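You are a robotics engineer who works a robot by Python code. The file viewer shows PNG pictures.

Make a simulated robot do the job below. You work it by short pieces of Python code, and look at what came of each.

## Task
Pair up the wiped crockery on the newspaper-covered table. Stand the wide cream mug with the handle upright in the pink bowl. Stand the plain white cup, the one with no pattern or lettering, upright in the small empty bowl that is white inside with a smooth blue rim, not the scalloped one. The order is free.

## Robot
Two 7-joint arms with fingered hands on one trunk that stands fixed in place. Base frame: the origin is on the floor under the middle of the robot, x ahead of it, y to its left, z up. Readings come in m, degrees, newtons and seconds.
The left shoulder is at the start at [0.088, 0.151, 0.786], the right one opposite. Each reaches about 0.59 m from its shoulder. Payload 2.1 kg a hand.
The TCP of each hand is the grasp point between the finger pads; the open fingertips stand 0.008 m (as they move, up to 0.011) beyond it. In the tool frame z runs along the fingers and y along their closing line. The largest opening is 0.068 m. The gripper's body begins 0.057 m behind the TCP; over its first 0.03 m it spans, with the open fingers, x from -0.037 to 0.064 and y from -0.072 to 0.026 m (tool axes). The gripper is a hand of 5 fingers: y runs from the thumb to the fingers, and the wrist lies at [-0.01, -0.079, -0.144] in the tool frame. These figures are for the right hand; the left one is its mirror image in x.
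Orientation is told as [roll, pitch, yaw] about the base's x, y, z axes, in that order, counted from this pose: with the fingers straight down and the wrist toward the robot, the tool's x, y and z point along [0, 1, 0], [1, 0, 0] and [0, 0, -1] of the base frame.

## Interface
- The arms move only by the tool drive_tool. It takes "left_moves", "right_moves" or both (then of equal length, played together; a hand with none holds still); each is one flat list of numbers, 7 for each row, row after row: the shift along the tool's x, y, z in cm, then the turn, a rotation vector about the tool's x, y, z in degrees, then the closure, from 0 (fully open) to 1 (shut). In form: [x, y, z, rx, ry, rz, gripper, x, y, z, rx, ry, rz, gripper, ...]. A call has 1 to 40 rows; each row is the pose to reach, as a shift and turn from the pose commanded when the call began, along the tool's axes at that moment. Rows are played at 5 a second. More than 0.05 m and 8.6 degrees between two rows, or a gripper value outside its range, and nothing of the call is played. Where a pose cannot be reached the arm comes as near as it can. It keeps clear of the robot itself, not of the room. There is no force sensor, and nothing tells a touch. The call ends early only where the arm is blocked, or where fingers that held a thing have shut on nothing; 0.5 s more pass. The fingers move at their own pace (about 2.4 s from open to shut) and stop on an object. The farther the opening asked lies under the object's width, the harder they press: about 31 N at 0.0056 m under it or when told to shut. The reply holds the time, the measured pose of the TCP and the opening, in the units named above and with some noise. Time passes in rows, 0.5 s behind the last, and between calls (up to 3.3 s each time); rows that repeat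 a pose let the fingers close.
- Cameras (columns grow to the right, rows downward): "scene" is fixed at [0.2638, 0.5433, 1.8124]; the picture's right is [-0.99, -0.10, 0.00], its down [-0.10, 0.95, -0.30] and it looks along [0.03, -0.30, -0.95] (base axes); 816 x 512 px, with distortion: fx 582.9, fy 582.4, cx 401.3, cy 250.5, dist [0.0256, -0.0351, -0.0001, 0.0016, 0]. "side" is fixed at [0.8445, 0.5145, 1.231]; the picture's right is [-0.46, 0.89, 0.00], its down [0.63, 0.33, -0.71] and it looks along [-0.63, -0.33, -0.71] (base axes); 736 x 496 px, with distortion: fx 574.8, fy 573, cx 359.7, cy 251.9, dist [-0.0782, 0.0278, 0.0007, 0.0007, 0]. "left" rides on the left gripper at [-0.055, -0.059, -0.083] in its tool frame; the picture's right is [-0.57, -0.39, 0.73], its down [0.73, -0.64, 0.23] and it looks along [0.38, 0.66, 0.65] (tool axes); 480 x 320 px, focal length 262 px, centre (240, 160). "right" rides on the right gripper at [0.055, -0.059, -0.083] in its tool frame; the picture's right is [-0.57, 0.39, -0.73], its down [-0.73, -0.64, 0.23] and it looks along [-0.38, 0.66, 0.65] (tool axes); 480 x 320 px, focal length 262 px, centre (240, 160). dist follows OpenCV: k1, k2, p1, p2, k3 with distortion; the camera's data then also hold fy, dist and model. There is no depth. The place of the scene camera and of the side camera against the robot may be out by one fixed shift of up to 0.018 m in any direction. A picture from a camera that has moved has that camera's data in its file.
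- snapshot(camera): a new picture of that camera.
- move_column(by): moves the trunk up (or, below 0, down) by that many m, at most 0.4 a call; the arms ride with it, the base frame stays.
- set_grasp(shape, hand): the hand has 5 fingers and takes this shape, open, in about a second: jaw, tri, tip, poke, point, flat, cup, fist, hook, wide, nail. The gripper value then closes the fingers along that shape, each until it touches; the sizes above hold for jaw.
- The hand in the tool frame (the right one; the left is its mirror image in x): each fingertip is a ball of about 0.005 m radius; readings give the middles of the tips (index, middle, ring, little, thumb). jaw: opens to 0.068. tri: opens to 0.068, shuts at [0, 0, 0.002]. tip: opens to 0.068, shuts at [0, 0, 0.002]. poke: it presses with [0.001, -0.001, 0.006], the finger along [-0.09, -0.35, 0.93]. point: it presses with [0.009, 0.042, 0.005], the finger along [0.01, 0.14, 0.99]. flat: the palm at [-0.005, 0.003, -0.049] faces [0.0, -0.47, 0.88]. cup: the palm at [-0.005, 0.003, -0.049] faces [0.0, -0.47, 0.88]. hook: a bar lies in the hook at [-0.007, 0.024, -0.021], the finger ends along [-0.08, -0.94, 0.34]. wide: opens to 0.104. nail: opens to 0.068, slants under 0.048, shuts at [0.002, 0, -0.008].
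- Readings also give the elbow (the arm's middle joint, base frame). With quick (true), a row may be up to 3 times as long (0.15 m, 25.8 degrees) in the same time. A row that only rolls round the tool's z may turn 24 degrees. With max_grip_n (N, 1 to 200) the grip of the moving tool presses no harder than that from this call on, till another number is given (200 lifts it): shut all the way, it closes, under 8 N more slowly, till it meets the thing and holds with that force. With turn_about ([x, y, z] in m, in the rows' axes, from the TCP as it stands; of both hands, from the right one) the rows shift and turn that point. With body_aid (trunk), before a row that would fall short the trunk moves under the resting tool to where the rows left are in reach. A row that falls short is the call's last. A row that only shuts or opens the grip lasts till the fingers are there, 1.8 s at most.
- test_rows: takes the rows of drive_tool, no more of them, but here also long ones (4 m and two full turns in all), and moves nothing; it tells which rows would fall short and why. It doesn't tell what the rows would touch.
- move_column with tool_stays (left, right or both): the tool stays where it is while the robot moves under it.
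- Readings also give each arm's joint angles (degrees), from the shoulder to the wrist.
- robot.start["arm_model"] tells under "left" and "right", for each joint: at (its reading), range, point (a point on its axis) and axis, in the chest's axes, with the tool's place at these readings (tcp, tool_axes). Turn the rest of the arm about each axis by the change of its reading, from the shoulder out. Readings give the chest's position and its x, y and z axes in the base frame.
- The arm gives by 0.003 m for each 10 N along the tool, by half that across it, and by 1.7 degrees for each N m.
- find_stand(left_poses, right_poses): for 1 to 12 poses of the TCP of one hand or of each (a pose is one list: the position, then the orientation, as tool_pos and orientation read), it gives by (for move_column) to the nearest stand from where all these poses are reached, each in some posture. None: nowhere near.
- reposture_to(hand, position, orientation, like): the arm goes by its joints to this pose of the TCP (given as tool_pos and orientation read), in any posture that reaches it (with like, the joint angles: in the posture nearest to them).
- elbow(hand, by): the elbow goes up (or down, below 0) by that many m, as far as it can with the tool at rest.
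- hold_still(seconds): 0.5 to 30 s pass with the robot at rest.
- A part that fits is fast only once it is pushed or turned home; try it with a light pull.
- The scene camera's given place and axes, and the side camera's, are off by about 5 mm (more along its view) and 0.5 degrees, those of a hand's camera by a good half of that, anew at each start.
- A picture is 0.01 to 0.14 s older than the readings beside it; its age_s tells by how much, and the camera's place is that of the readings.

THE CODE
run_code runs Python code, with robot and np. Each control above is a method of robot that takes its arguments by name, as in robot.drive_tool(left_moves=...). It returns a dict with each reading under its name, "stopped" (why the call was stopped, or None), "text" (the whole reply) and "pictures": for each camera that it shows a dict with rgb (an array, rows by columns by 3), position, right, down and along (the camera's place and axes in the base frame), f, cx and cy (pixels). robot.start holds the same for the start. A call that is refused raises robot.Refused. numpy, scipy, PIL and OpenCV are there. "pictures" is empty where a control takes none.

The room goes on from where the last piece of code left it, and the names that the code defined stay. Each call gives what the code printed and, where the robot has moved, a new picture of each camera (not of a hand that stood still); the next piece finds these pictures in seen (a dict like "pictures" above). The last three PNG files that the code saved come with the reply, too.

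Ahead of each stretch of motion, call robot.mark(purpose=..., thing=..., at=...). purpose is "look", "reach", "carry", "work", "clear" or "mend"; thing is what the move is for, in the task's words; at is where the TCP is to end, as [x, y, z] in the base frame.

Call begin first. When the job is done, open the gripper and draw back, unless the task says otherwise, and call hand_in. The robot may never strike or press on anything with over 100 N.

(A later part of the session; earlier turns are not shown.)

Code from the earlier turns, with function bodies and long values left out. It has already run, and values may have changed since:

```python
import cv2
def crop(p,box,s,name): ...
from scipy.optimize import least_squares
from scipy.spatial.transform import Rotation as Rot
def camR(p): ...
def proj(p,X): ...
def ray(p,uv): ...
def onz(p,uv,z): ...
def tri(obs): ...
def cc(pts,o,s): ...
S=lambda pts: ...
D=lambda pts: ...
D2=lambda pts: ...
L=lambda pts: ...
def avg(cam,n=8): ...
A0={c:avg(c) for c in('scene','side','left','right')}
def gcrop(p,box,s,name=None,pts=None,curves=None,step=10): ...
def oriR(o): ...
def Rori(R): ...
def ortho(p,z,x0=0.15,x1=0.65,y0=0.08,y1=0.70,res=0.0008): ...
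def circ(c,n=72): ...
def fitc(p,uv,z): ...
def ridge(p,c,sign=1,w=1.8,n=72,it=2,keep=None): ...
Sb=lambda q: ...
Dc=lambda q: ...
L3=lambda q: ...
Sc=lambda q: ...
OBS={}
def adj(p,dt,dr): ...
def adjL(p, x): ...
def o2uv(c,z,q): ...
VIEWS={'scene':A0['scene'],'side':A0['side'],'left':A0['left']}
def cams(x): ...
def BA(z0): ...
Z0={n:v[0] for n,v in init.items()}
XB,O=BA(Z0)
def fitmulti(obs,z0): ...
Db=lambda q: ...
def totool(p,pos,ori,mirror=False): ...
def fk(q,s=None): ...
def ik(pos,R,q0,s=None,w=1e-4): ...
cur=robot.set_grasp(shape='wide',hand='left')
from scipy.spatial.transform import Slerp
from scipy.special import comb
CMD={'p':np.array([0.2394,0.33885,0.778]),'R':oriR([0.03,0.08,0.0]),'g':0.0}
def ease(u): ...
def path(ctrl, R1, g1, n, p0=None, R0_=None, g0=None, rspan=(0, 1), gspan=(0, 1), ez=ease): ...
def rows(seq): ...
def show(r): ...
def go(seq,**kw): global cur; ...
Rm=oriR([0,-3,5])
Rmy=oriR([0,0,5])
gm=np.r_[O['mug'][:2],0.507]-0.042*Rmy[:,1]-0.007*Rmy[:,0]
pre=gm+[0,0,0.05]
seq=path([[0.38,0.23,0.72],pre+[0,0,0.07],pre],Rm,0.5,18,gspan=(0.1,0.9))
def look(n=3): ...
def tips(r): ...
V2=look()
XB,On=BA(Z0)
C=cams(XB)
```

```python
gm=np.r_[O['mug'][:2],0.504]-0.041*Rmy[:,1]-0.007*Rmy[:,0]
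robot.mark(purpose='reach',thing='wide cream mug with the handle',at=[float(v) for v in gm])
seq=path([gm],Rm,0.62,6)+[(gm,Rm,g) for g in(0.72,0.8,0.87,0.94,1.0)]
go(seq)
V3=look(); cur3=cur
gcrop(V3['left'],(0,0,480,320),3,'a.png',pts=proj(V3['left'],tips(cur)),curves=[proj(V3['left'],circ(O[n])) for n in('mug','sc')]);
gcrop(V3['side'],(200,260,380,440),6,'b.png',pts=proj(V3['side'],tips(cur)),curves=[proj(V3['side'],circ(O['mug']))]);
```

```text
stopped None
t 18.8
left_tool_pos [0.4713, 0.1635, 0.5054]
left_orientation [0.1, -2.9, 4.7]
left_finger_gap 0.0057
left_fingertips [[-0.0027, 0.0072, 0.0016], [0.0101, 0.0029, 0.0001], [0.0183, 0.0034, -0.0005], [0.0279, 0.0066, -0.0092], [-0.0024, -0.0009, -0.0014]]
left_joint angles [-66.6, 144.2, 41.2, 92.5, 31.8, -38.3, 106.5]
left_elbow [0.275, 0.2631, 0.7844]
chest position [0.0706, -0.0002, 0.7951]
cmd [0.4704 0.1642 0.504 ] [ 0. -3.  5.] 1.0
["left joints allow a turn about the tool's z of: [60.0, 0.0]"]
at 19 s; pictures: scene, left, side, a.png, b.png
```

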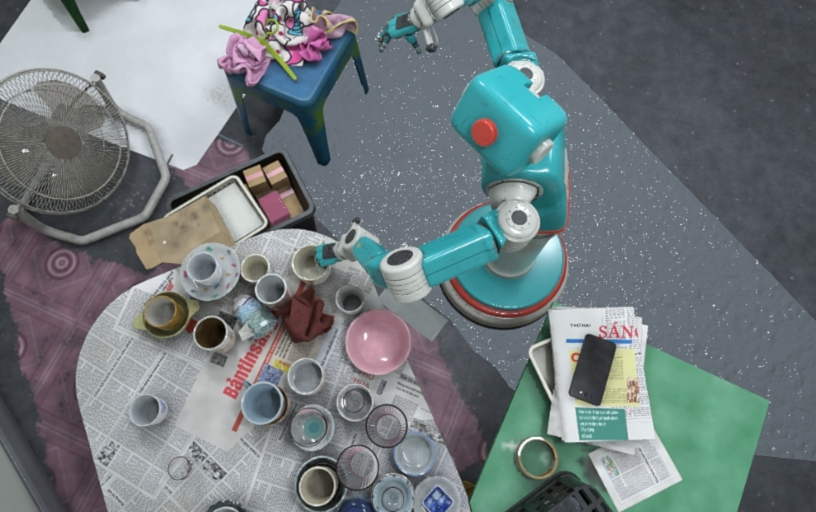

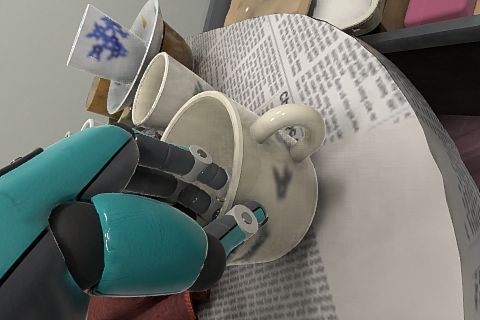

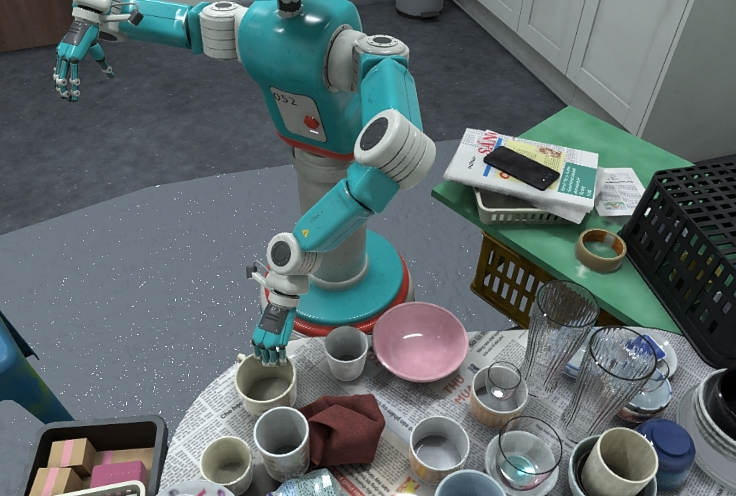

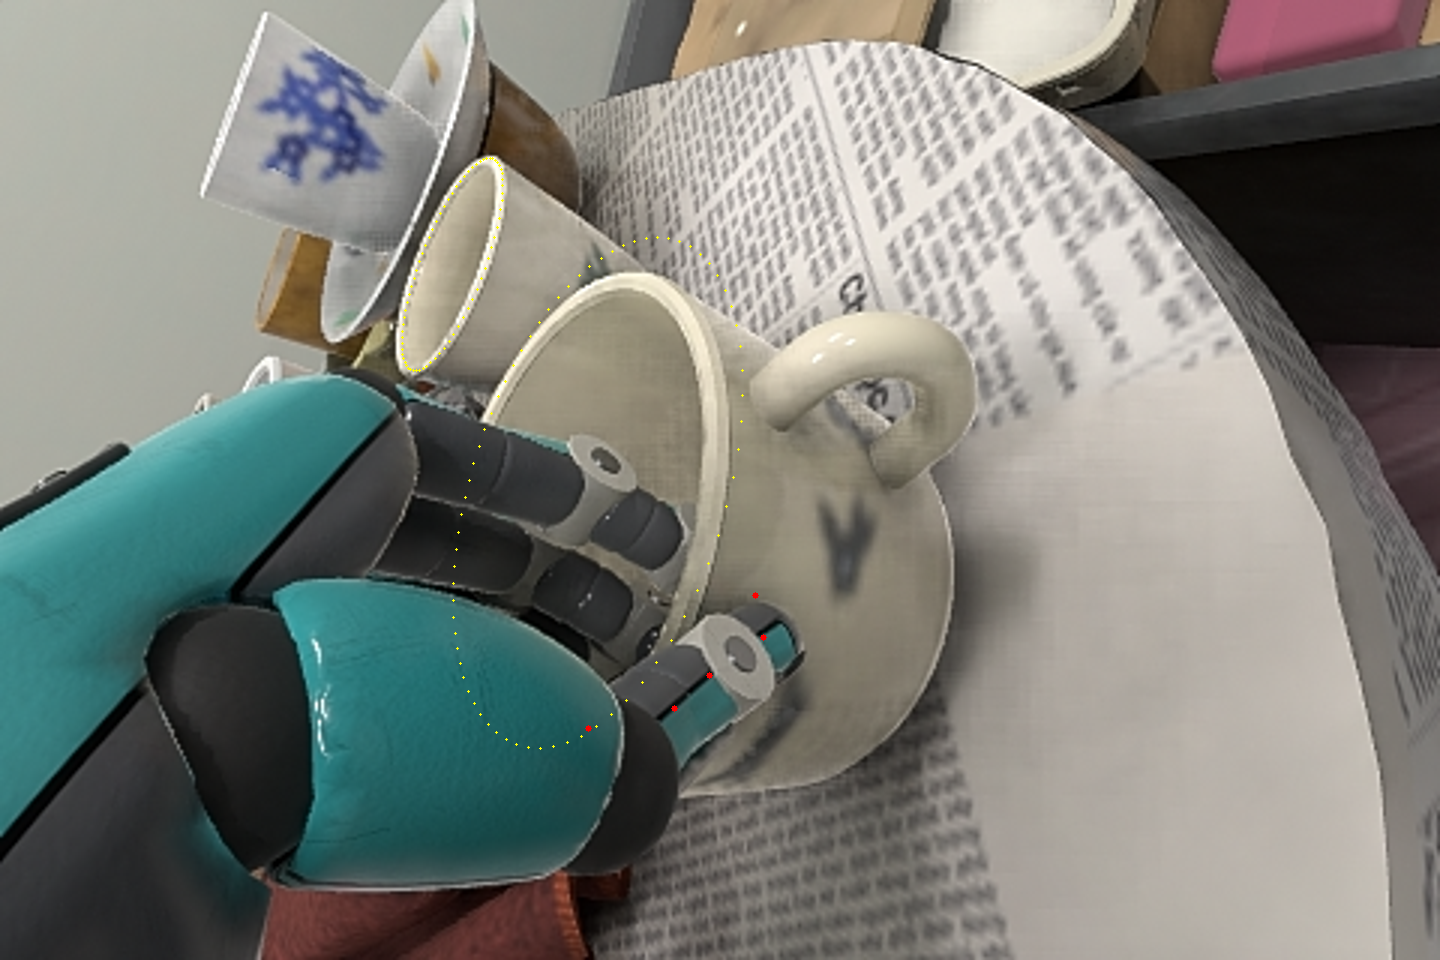

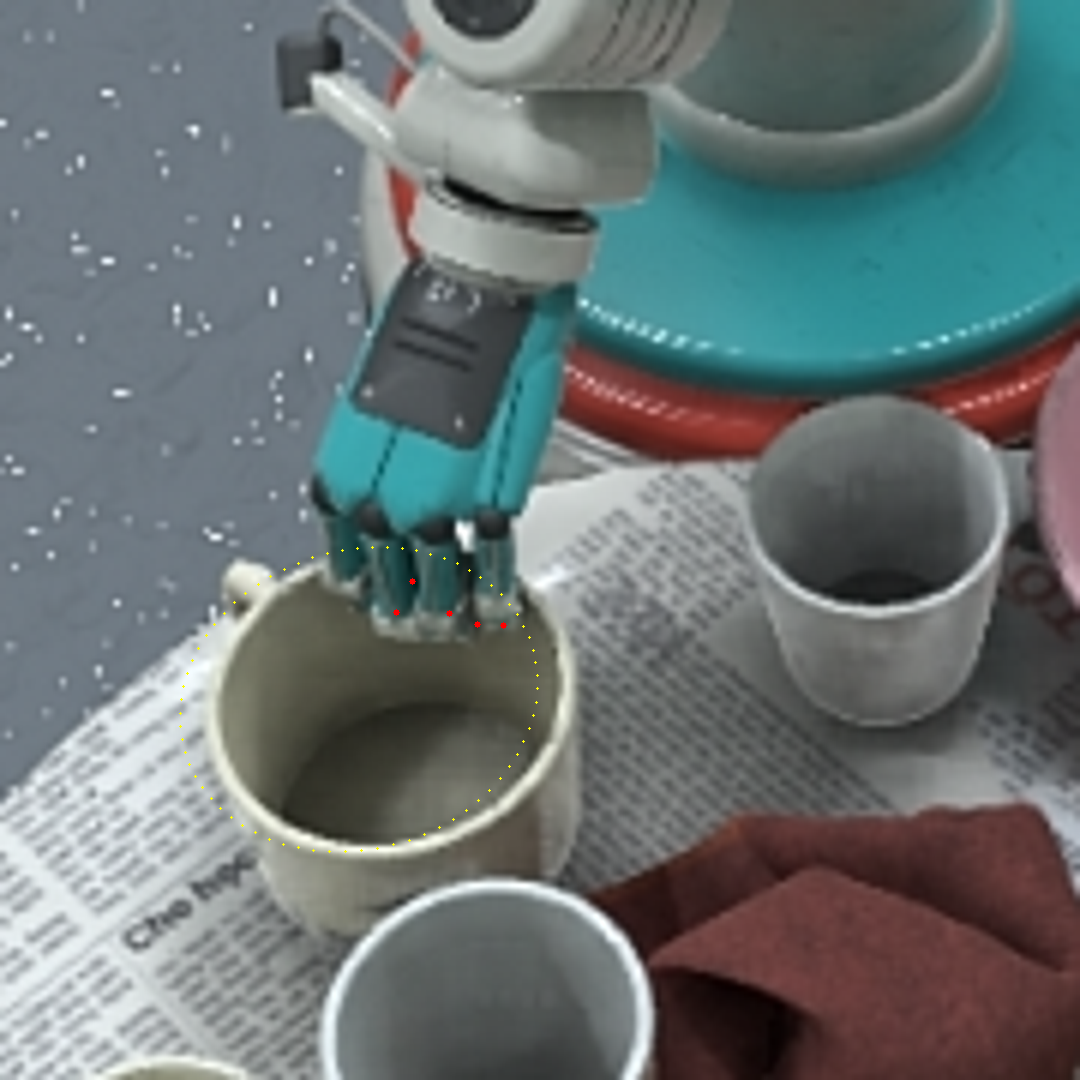

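```python
O['pink'],e=fitmulti([(C['scene'],Sb([(530,785),(760,555),(990,785),(760,1013),(597,622),(597,947),(922,947)])),(C['side'],Dc([(785,230),(1010,58),(1268,275),(1040,452),(870,95),(1180,115)])),(C['left'],L([(580,750),(812,532),(1044,750),(815,972)]))],0.5); print(O['pink'],e)
robot.mark(purpose='carry',thing='wide cream mug with the handle',at=[0.293,0.328,0.512])
go(path([gm+[0,0,0.035]],Rm,1.0,6))
V4=look(); cur4=cur
gcrop(V4['left'],(0,0,480,320),3,'a.png');
gcrop(V4['side'],(200,260,380,440),6,'b.png');
gcrop(V4['scene'],(270,210,400,320),8,'c.png');
```

```text
[0.3308 0.3461 0.5    0.0744] 0.00039123947562289235
stopped None
t 20.5
left_tool_pos [0.4704, 0.1644, 0.5389]
left_orientation [0.2, -2.9, 4.8]
left_finger_gap 0.0036
left_fingertips [[-0.0027, 0.0072, 0.0016], [0.0061, 0.0023, -0.0003], [0.0179, -0.0006, -0.0023], [0.0266, 0.0027, -0.0089], [-0.0059, 0.0007, -0.0019]]
left_joint angles [-58.2, 142.4, 39.5, 98.4, 38.8, -39.7, 102.0]
left_elbow [0.2729, 0.2708, 0.811]
chest position [0.0707, -0.0001, 0.795]
cmd [0.4704 0.1642 0.539 ] [ 0. -3.  5.] 1.0
["left joints allow a turn about the tool's z of: [80.0, -30.0]"]
at 21 s; pictures: scene, left, side, a.png, b.png, c.png
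```

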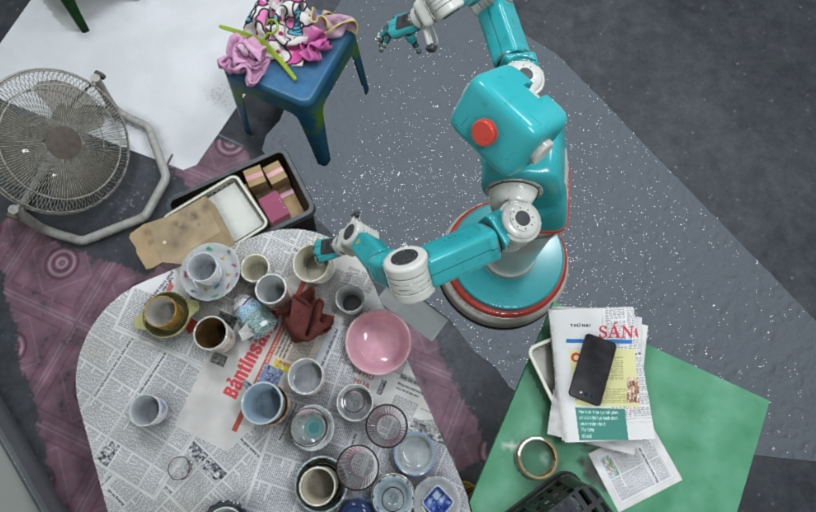

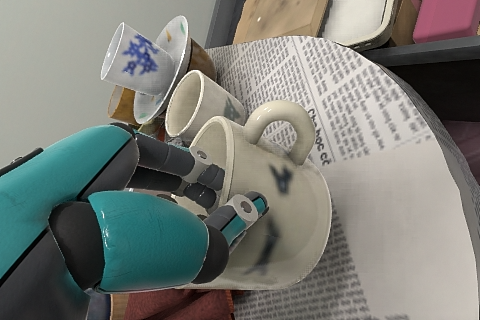

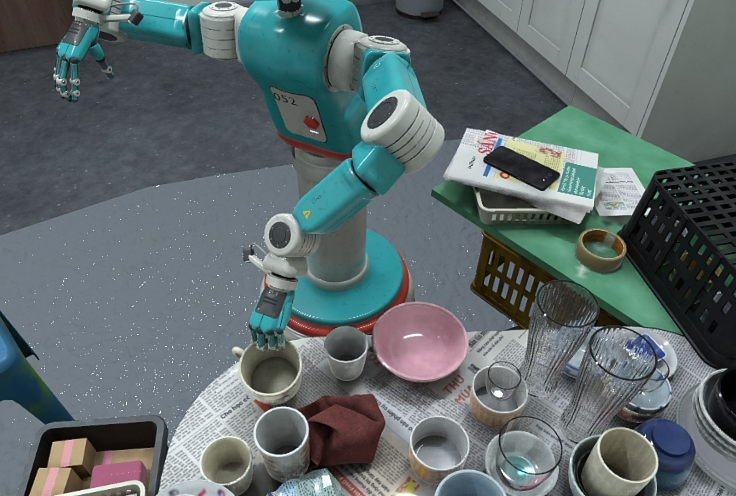

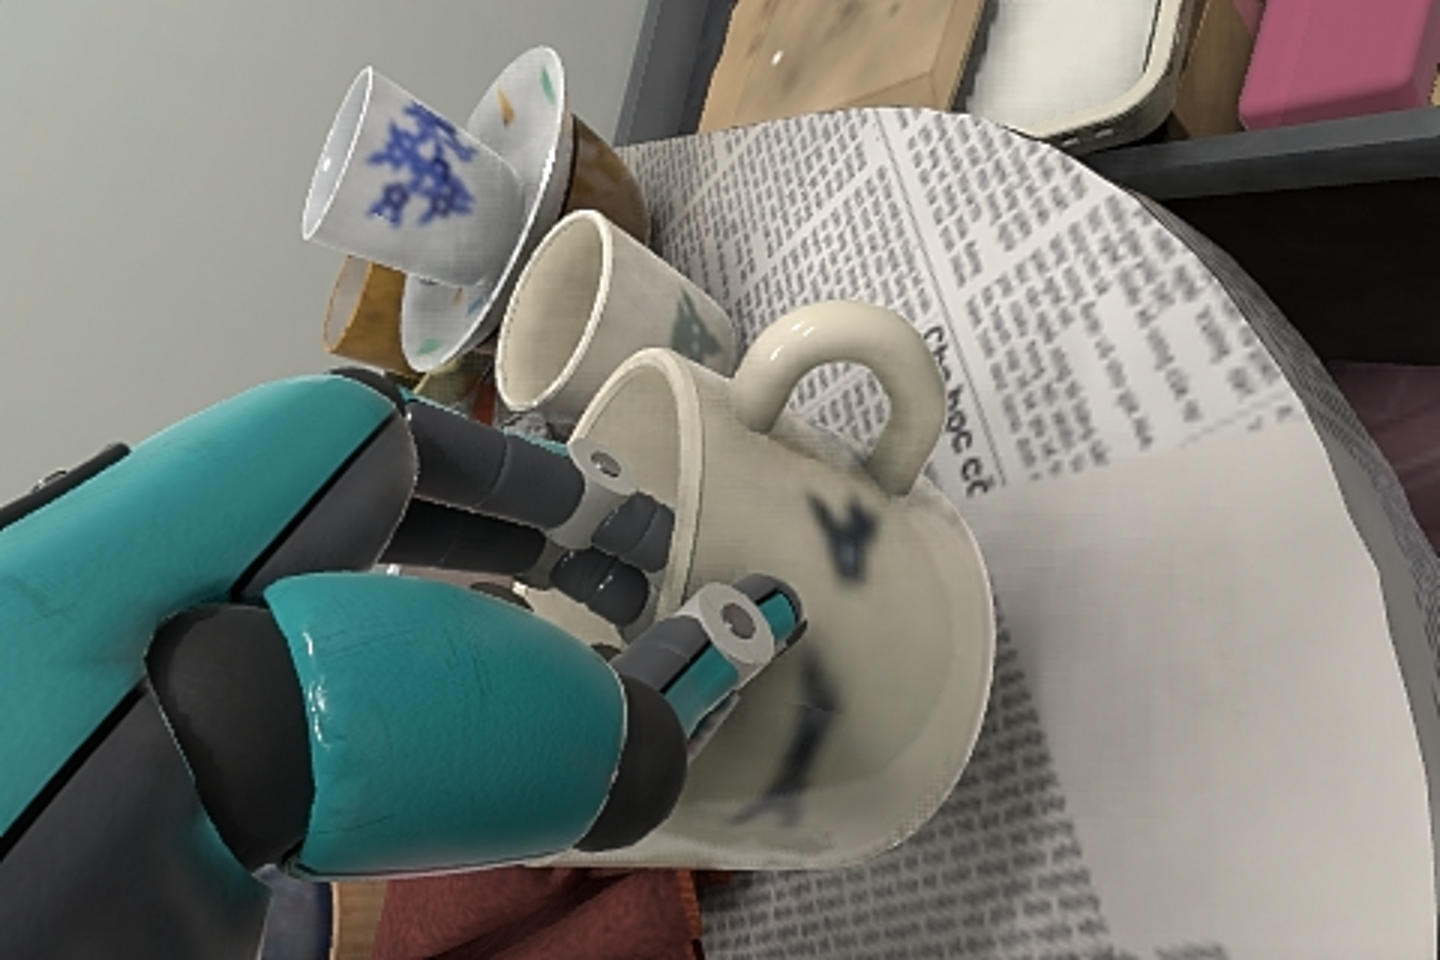

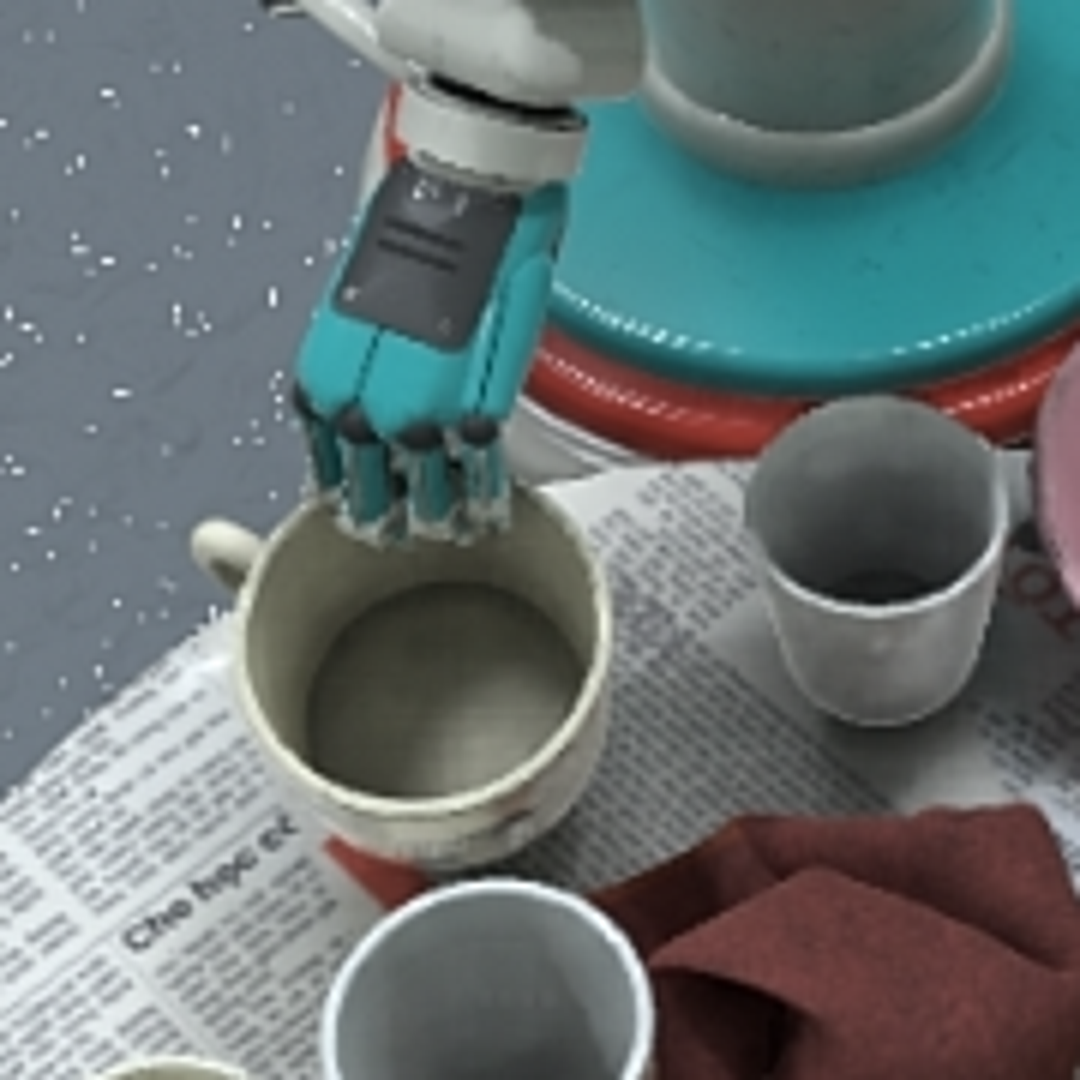

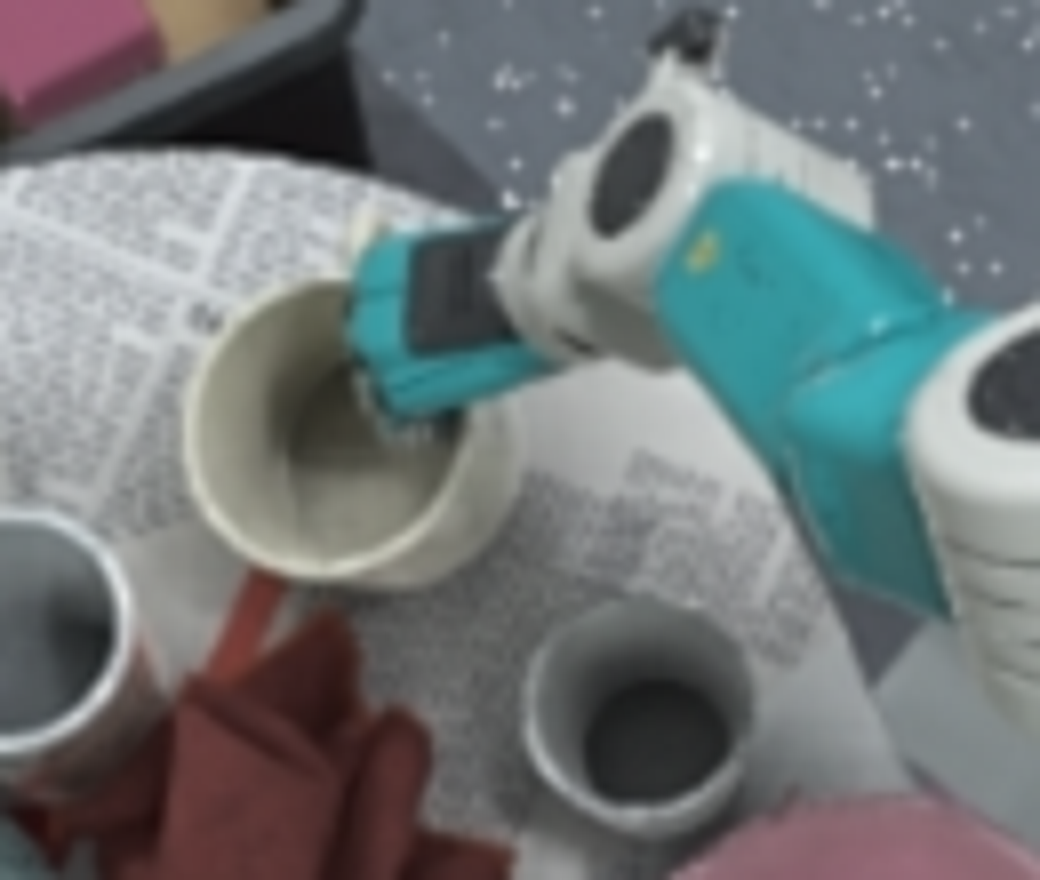

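```python
def circ3(c,n_,r,n=72,h=0):
    n_=n_/np.linalg.norm(n_); a=np.cross([0,1,0],n_); a/=np.linalg.norm(a); b=np.cross(n_,a); t=np.linspace(0,2*np.pi,n,endpoint=False)
    return c+h*n_+r*(np.cos(t)[:,None]*a+np.sin(t)[:,None]*b)
def fit3(obs,c0,r):
    def res(q):
        n_=np.r_[q[3:5],1.]; n_/=np.linalg.norm(n_); out=[]
        for p,o,w in obs:
            u=proj(p,circ3(q[:3],n_,r,720)); t=np.roll(u,-1,0)-np.roll(u,1,0); t/=np.linalg.norm(t,axis=1,keepdims=True)
            i=np.linalg.norm(o[:,None]-u[None],axis=2).argmin(1); d=o-u[i]
            out.append(w*(d[:,0]*t[i,1]-d[:,1]*t[i,0]))
        return np.concatenate(out)
    s=least_squares(res,np.r_[c0,0,0],x_scale=[.001]*3+[.02]*2,loss='soft_l1',f_scale=0.6); n_=np.r_[s.x[3:5],1.]; n_/=np.linalg.norm(n_)
    print('centre',s.x[:3],'axis',n_,'tilt %.1f'%np.degrees(np.arccos(n_[2])),'rms %.2f'%np.sqrt((s.fun**2).mean()))
    return s.x[:3],n_
mc,mn=fit3([(V4['side'],cc([(240,630),(260,550),(300,505),(260,715),(330,785),(420,806),(510,783),(580,715),(604,630),(585,550),(540,500)],(200,260),6),1),
 (V4['scene'],cc([(193,430),(215,345),(300,285),(220,520),(320,572),(410,540),(455,470)],(270,210),8),1),
 (V4['left'],L3([(580,435),(610,388),(650,356),(685,385),(694,450),(685,530),(668,600)]),0.5)],[0.505,0.185,0.545],0.0423)
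print('bottom centre',mc-0.068*mn,'lowest',circ3(mc,mn,0.035,h=-0.068)[:,2].min())
Rt=oriR(cur['left_orientation']); pt=np.array(cur['left_tool_pos'])
mcT=Rt.T@(mc-pt); mnT=Rt.T@mn; print(mcT,mnT)
p=robot.snapshot(camera='left')['pictures']['left']
def flow(a,b,pts):
    g=lambda p:cv2.cvtColor(np.clip(p['rgb'],0,255).astype(np.uint8),cv2.COLOR_RGB2GRAY)
    q,s,e=cv2.calcOpticalFlowPyrLK(g(a),g(b),np.float32(pts).reshape(-1,1,2),None,winSize=(15,15)); return q.reshape(-1,2)-pts
print(flow(V4['left'],p,L3([(845,540),(800,750),(780,795)])))
print(robot.test_rows(left_moves=[0,0,0,0,0,0,1])['text'])
```

```text
centre [0.5009 0.1897 0.5464] axis [0.2018 0.1526 0.9675] tilt 14.7 rms 0.39
bottom centre [0.4872 0.1793 0.4806] lowest 0.47179442150071194
[ 0.0227  0.0329 -0.0058] [ 0.1385  0.2626 -0.9549]
[[-0.1003  0.0451]
 [ 0.081  -0.2864]
 [-0.4146  0.5395]]
every row is in reach
left fingertips at the last pose, as now bent (base frame): [[0.478, 0.161, 0.537], [0.472, 0.17, 0.539], [0.468, 0.181, 0.541], [0.471, 0.191, 0.548], [0.472, 0.158, 0.541]]
at 21 s; pictures: scene, side
```

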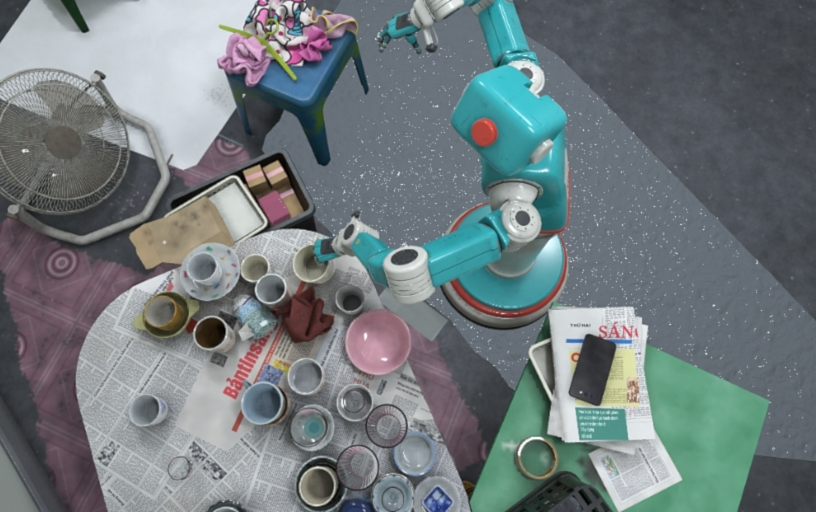

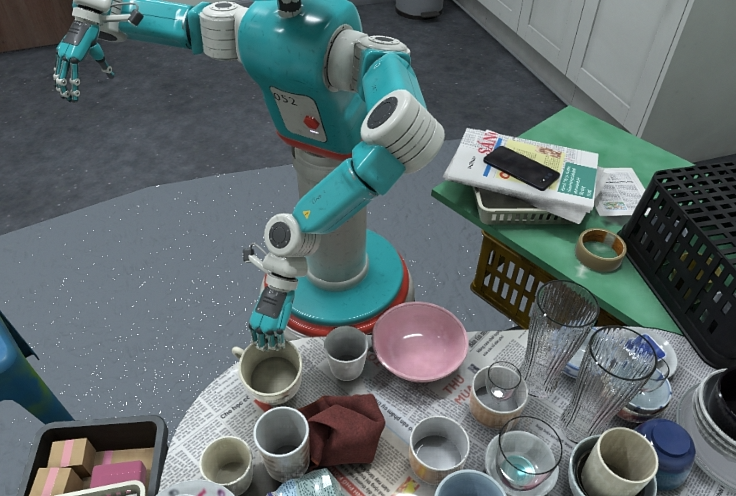

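```python
def level(R,nT):
    n=R@nT; a=np.cross(n,[0,0,1.]); return Rot.from_rotvec(a/np.linalg.norm(a)*np.arccos(n[2])).as_matrix()@R
Rz=lambda d:Rot.from_euler('z',d,degrees=True).as_matrix()
Rp=Rz(10)@level(CMD['R'],mnT)
pl=np.r_[O['pink'][:2],0.521+0.007]-Rp@mcT
hov=pl+[0,0,0.035]
seq=path([CMD['p']+[0,0,0.11],hov+[0,0,0.115],hov],Rp,1.0,22,rspan=(0.05,0.9))
for p,R,g in seq:
    c=p+R@mcT; n_=R@mnT; b=circ3(c,n_,0.044,h=-0.068)
    print(p,'low %.3f'%b[:,2].min(),'dcup %.3f'%(np.hypot(*(b.mean(0)[:2]-O['cup'][:2]))-0.044-0.034))
print(Rori(Rp),pl)
t=robot.test_rows(left_moves=rows(seq+[(pl,Rp,1)]))['text']; print(t)
```

```text
[0.4704 0.1642 0.5406] low 0.471 dcup 0.035
[0.4702 0.1644 0.5453] low 0.476 dcup 0.035
[0.4694 0.1651 0.5531] low 0.484 dcup 0.034
[0.4674 0.167  0.5634] low 0.495 dcup 0.031
[0.4634 0.1708 0.5756] low 0.508 dcup 0.025
[0.4566 0.1771 0.5883] low 0.521 dcup 0.016
[0.4471 0.1862 0.6004] low 0.535 dcup 0.003
[0.435  0.1976 0.6108] low 0.546 dcup -0.014
[0.421  0.2108 0.6188] low 0.556 dcup -0.034
[0.4056 0.2254 0.6242] low 0.563 dcup -0.055
[0.3895 0.2406 0.6267] low 0.567 dcup -0.071
[0.3733 0.2558 0.6262] low 0.568 dcup -0.054
[0.3576 0.2706 0.6227] low 0.566 dcup -0.033
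[0.3432 0.2843 0.6161] low 0.561 dcup -0.012
[0.3307 0.296  0.6067] low 0.553 dcup 0.005
[0.3209 0.3053 0.595 ] low 0.543 dcup 0.019
[0.3141 0.3117 0.5823] low 0.531 dcup 0.029
[0.3101 0.3155 0.5701] low 0.519 dcup 0.034
[0.3082 0.3173 0.5598] low 0.509 dcup 0.037
[0.3075 0.3179 0.552 ] low 0.501 dcup 0.038
[0.3074 0.3181 0.5473] low 0.497 dcup 0.038
[0.3074 0.3181 0.5457] low 0.495 dcup 0.038
[  8.2542 -15.2223  13.6833] [0.3074 0.3181 0.5107]
every row is in reach
left fingertips at the last pose, as now bent (base frame): [[0.315, 0.317, 0.51], [0.308, 0.324, 0.512], [0.301, 0.334, 0.515], [0.301, 0.342, 0.524], [0.31, 0.312, 0.512]]
at 21 s; pictures: scene, side
```

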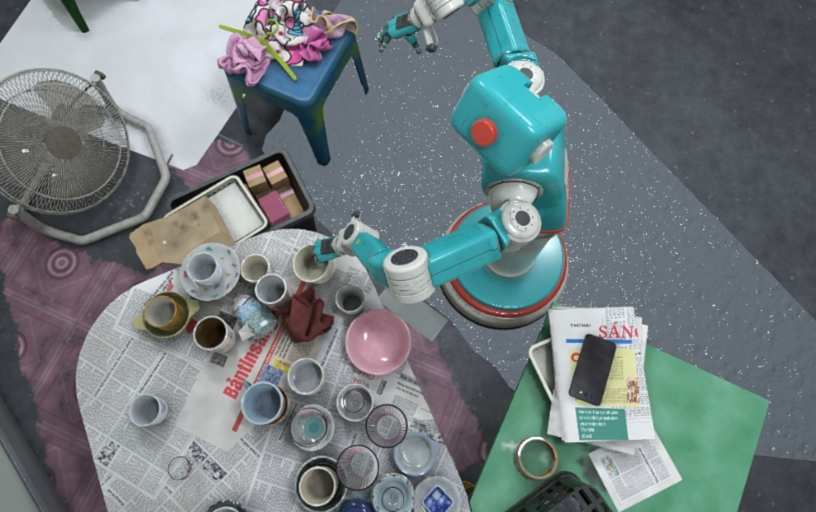

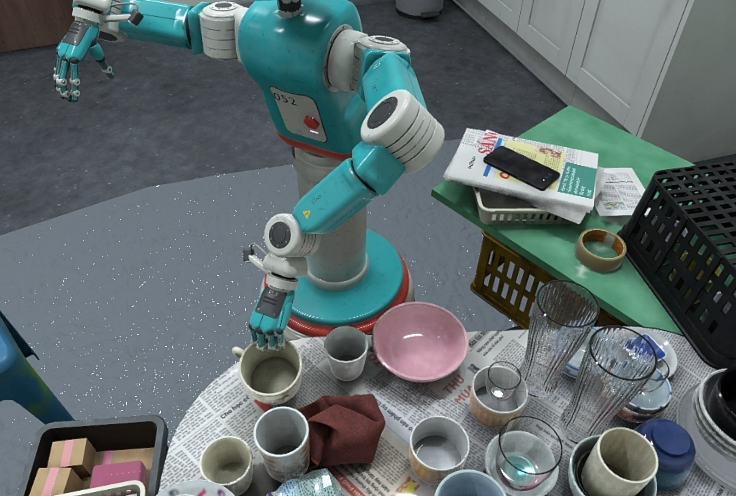

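```python
robot.mark(purpose='carry',thing='wide cream mug with the handle',at=[float(v) for v in pl])
go(seq)
V5=look(); cur5=cur
Rt=oriR(cur['left_orientation']); pt=np.array(cur['left_tool_pos'])
rim=circ3(pt+Rt@mcT,Rt@mnT,0.0423)
gcrop(V5['left'],(0,0,480,320),3,'a.png',curves=[proj(V5['left'],rim),proj(V5['left'],circ(O['pink']))]);
gcrop(V5['side'],(330,230,500,400),6,'b.png',curves=[proj(V5['side'],rim)]);
gcrop(V5['scene'],(320,275,450,385),8,'c.png',curves=[proj(V5['scene'],rim)]);
```

```text
stopped None
t 25.2
left_tool_pos [0.3076, 0.3187, 0.5462]
left_orientation [8.1, -15.0, 13.7]
left_finger_gap 0.0031
left_fingertips [[-0.0027, 0.0072, 0.0016], [0.0068, 0.0009, -0.0002], [0.018, -0.0018, -0.0021], [0.027, 0.0024, -0.0081], [-0.007, 0.0008, -0.0019]]
left_joint angles [-27.8, 43.9, 28.1, 134.3, 14.2, -52.7, 37.4]
left_elbow [-0.0049, 0.3121, 0.6652]
chest position [0.0703, 0.0013, 0.7945]
cmd [0.3074 0.3181 0.5457] [  8.2542 -15.2223  13.6833] 1.0
["left joints allow a turn about the tool's z of: [40.0, -350.0]"]
at 25 s; pictures: scene, left, side, a.png, b.png, c.png
```

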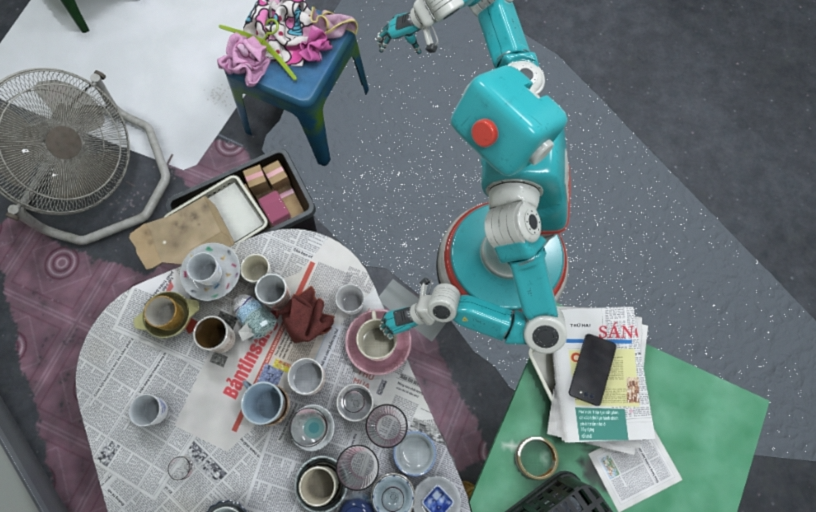

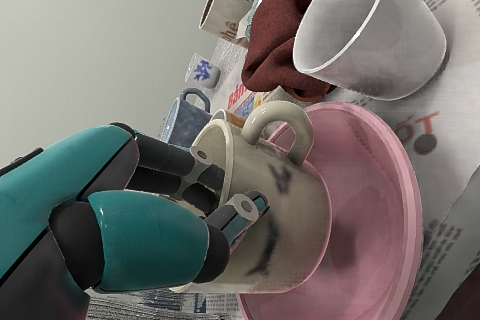

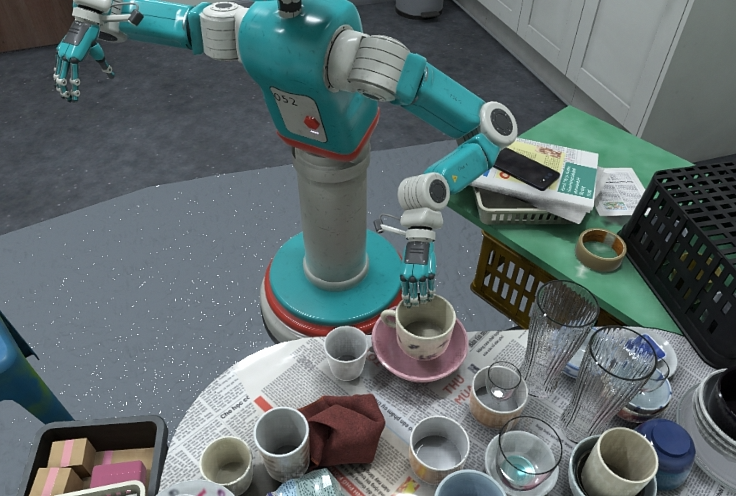

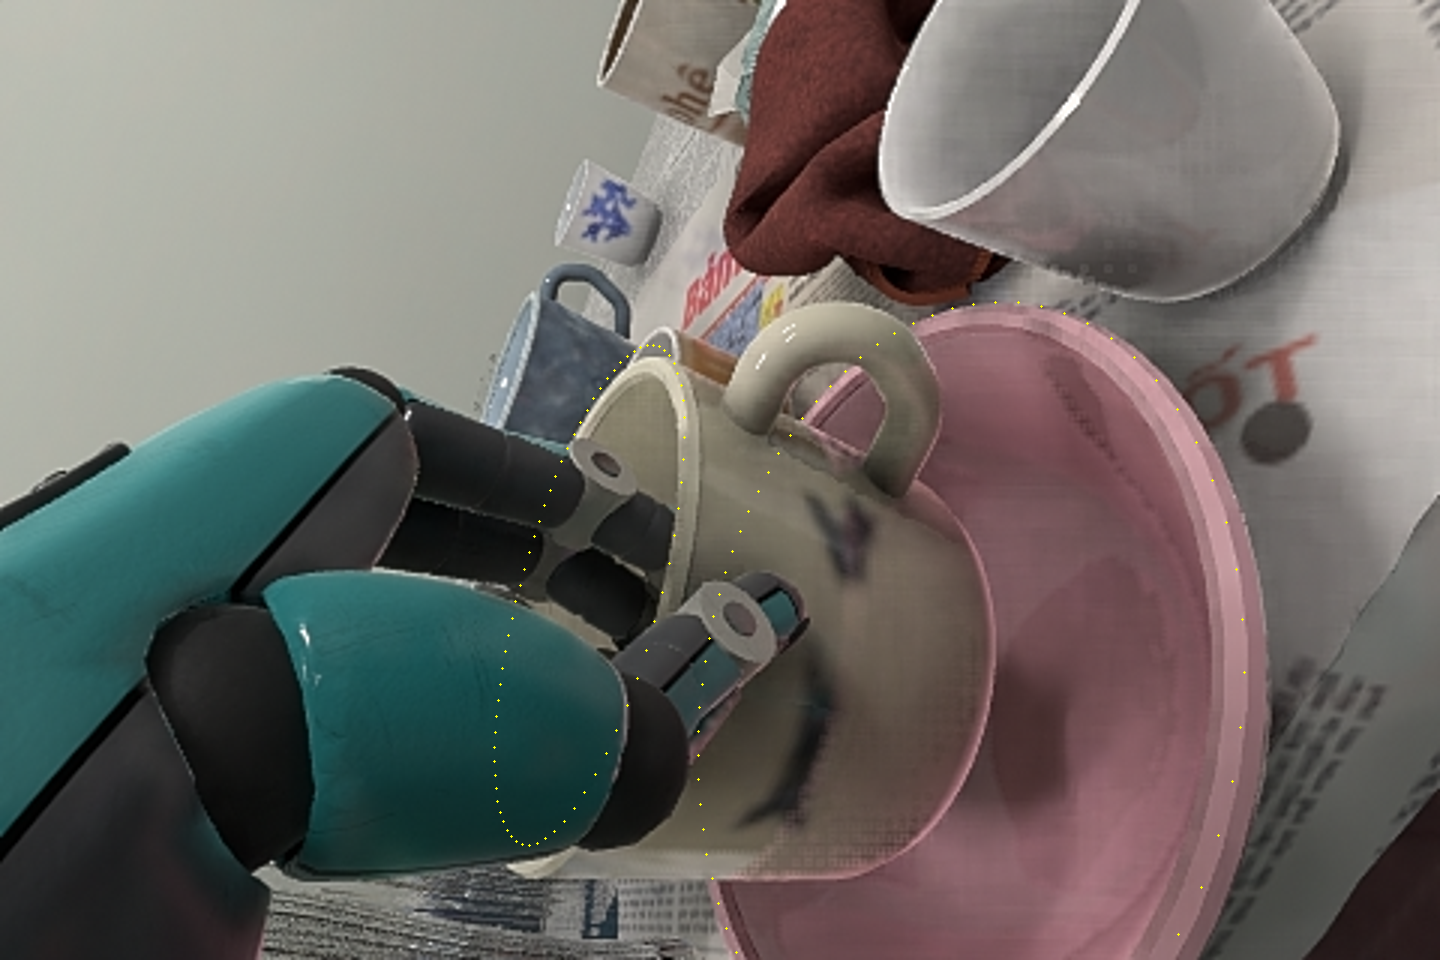

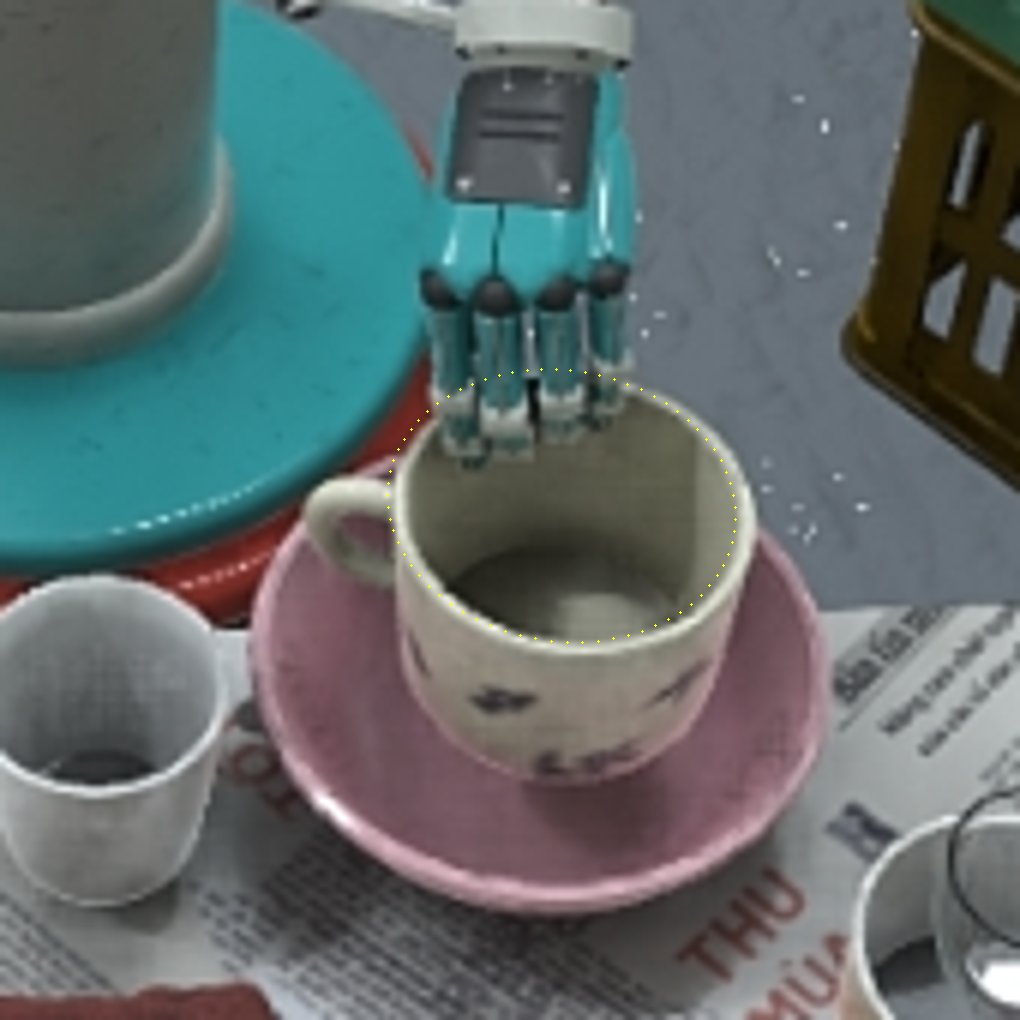

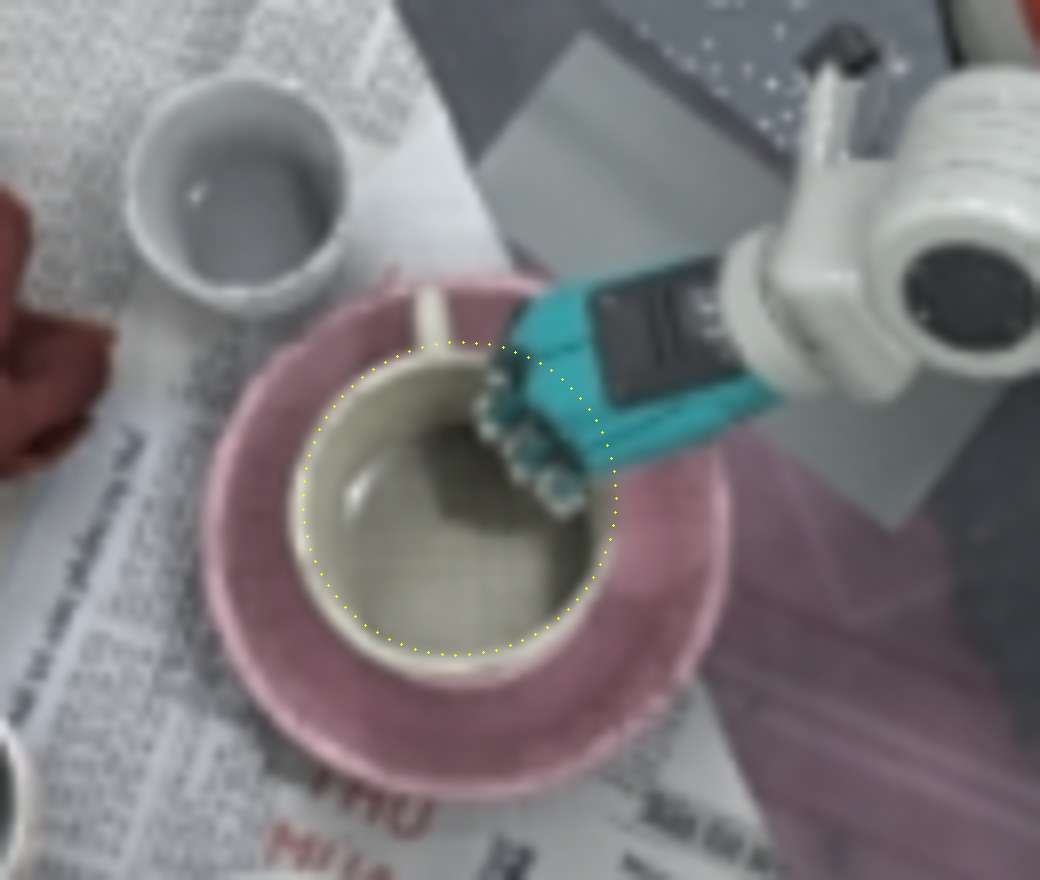

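```python
mc,mn=fit3([(V5['side'],cc([(400,505),(420,440),(430,585),(500,635),(590,652),(680,625),(735,570),(748,510),(720,440),(660,395)],(330,230),6),1),
 (V5['scene'],cc([(297,505),(330,410),(420,357),(335,615),(450,672),(560,635),(608,550)],(320,275),8),1),
 (V5['left'],L3([(585,437),(615,392),(655,364),(683,390),(692,450),(683,530),(668,595)]),0.5)],pt+Rt@mcT,0.0423)
bot=mc-0.068*mn; print('bottom',bot)
d=np.r_[O['pink'][:2]-bot[:2],0.4595-bot[2]]; print(d)
assert np.abs(d[:2]).max()<0.008 and -0.04<d[2]<-0.025
tgt=CMD['p']+d
robot.mark(purpose='carry',thing='wide cream mug with the handle',at=[float(v) for v in tgt])
go(path([tgt+[0,0,0.018],tgt],Rp,1.0,8))
V6=look(); cur6=cur
print(flow(V5['left'],V6['left'],L3([(845,540),(800,750),(780,795)])))
gcrop(V6['left'],(0,0,480,320),3,'a.png',curves=[proj(V6['left'],circ(O['pink']))]);
gcrop(V6['side'],(330,230,500,400),6,'b.png');
gcrop(V6['scene'],(320,275,450,385),8,'c.png',curves=[proj(V6['scene'],circ(O['pink']))]);
```

```text
centre [0.3311 0.35   0.5622] axis [ 0.0322 -0.0362  0.9988] tilt 2.8 rms 0.39
bottom [0.3289 0.3525 0.4942]
[ 0.0019 -0.0064 -0.0347]
stopped None
t 27.1
left_tool_pos [0.3099, 0.3102, 0.5108]
left_orientation [8.1, -15.1, 13.7]
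left_finger_gap 0.0031
left_fingertips [[-0.0027, 0.0072, 0.0016], [0.0068, 0.0009, -0.0002], [0.018, -0.0018, -0.0021], [0.027, 0.0024, -0.0081], [-0.007, 0.0008, -0.0019]]
left_joint angles [-23.2, 39.6, 19.3, 128.3, 6.4, -48.1, 37.4]
left_elbow [-0.0019, 0.2998, 0.6474]
chest position [0.0702, 0.0012, 0.7945]
cmd [0.3093 0.3117 0.5109] [  8.2542 -15.2223  13.6833] 1.0
["left joints allow a turn about the tool's z of: [40.0, -330.0]"]
[[-3.159  -3.1375]
 [-5.6774 16.7581]
 [-0.6414  0.2107]]
at 27 s; pictures: scene, left, side, a.png, b.png, c.png
```

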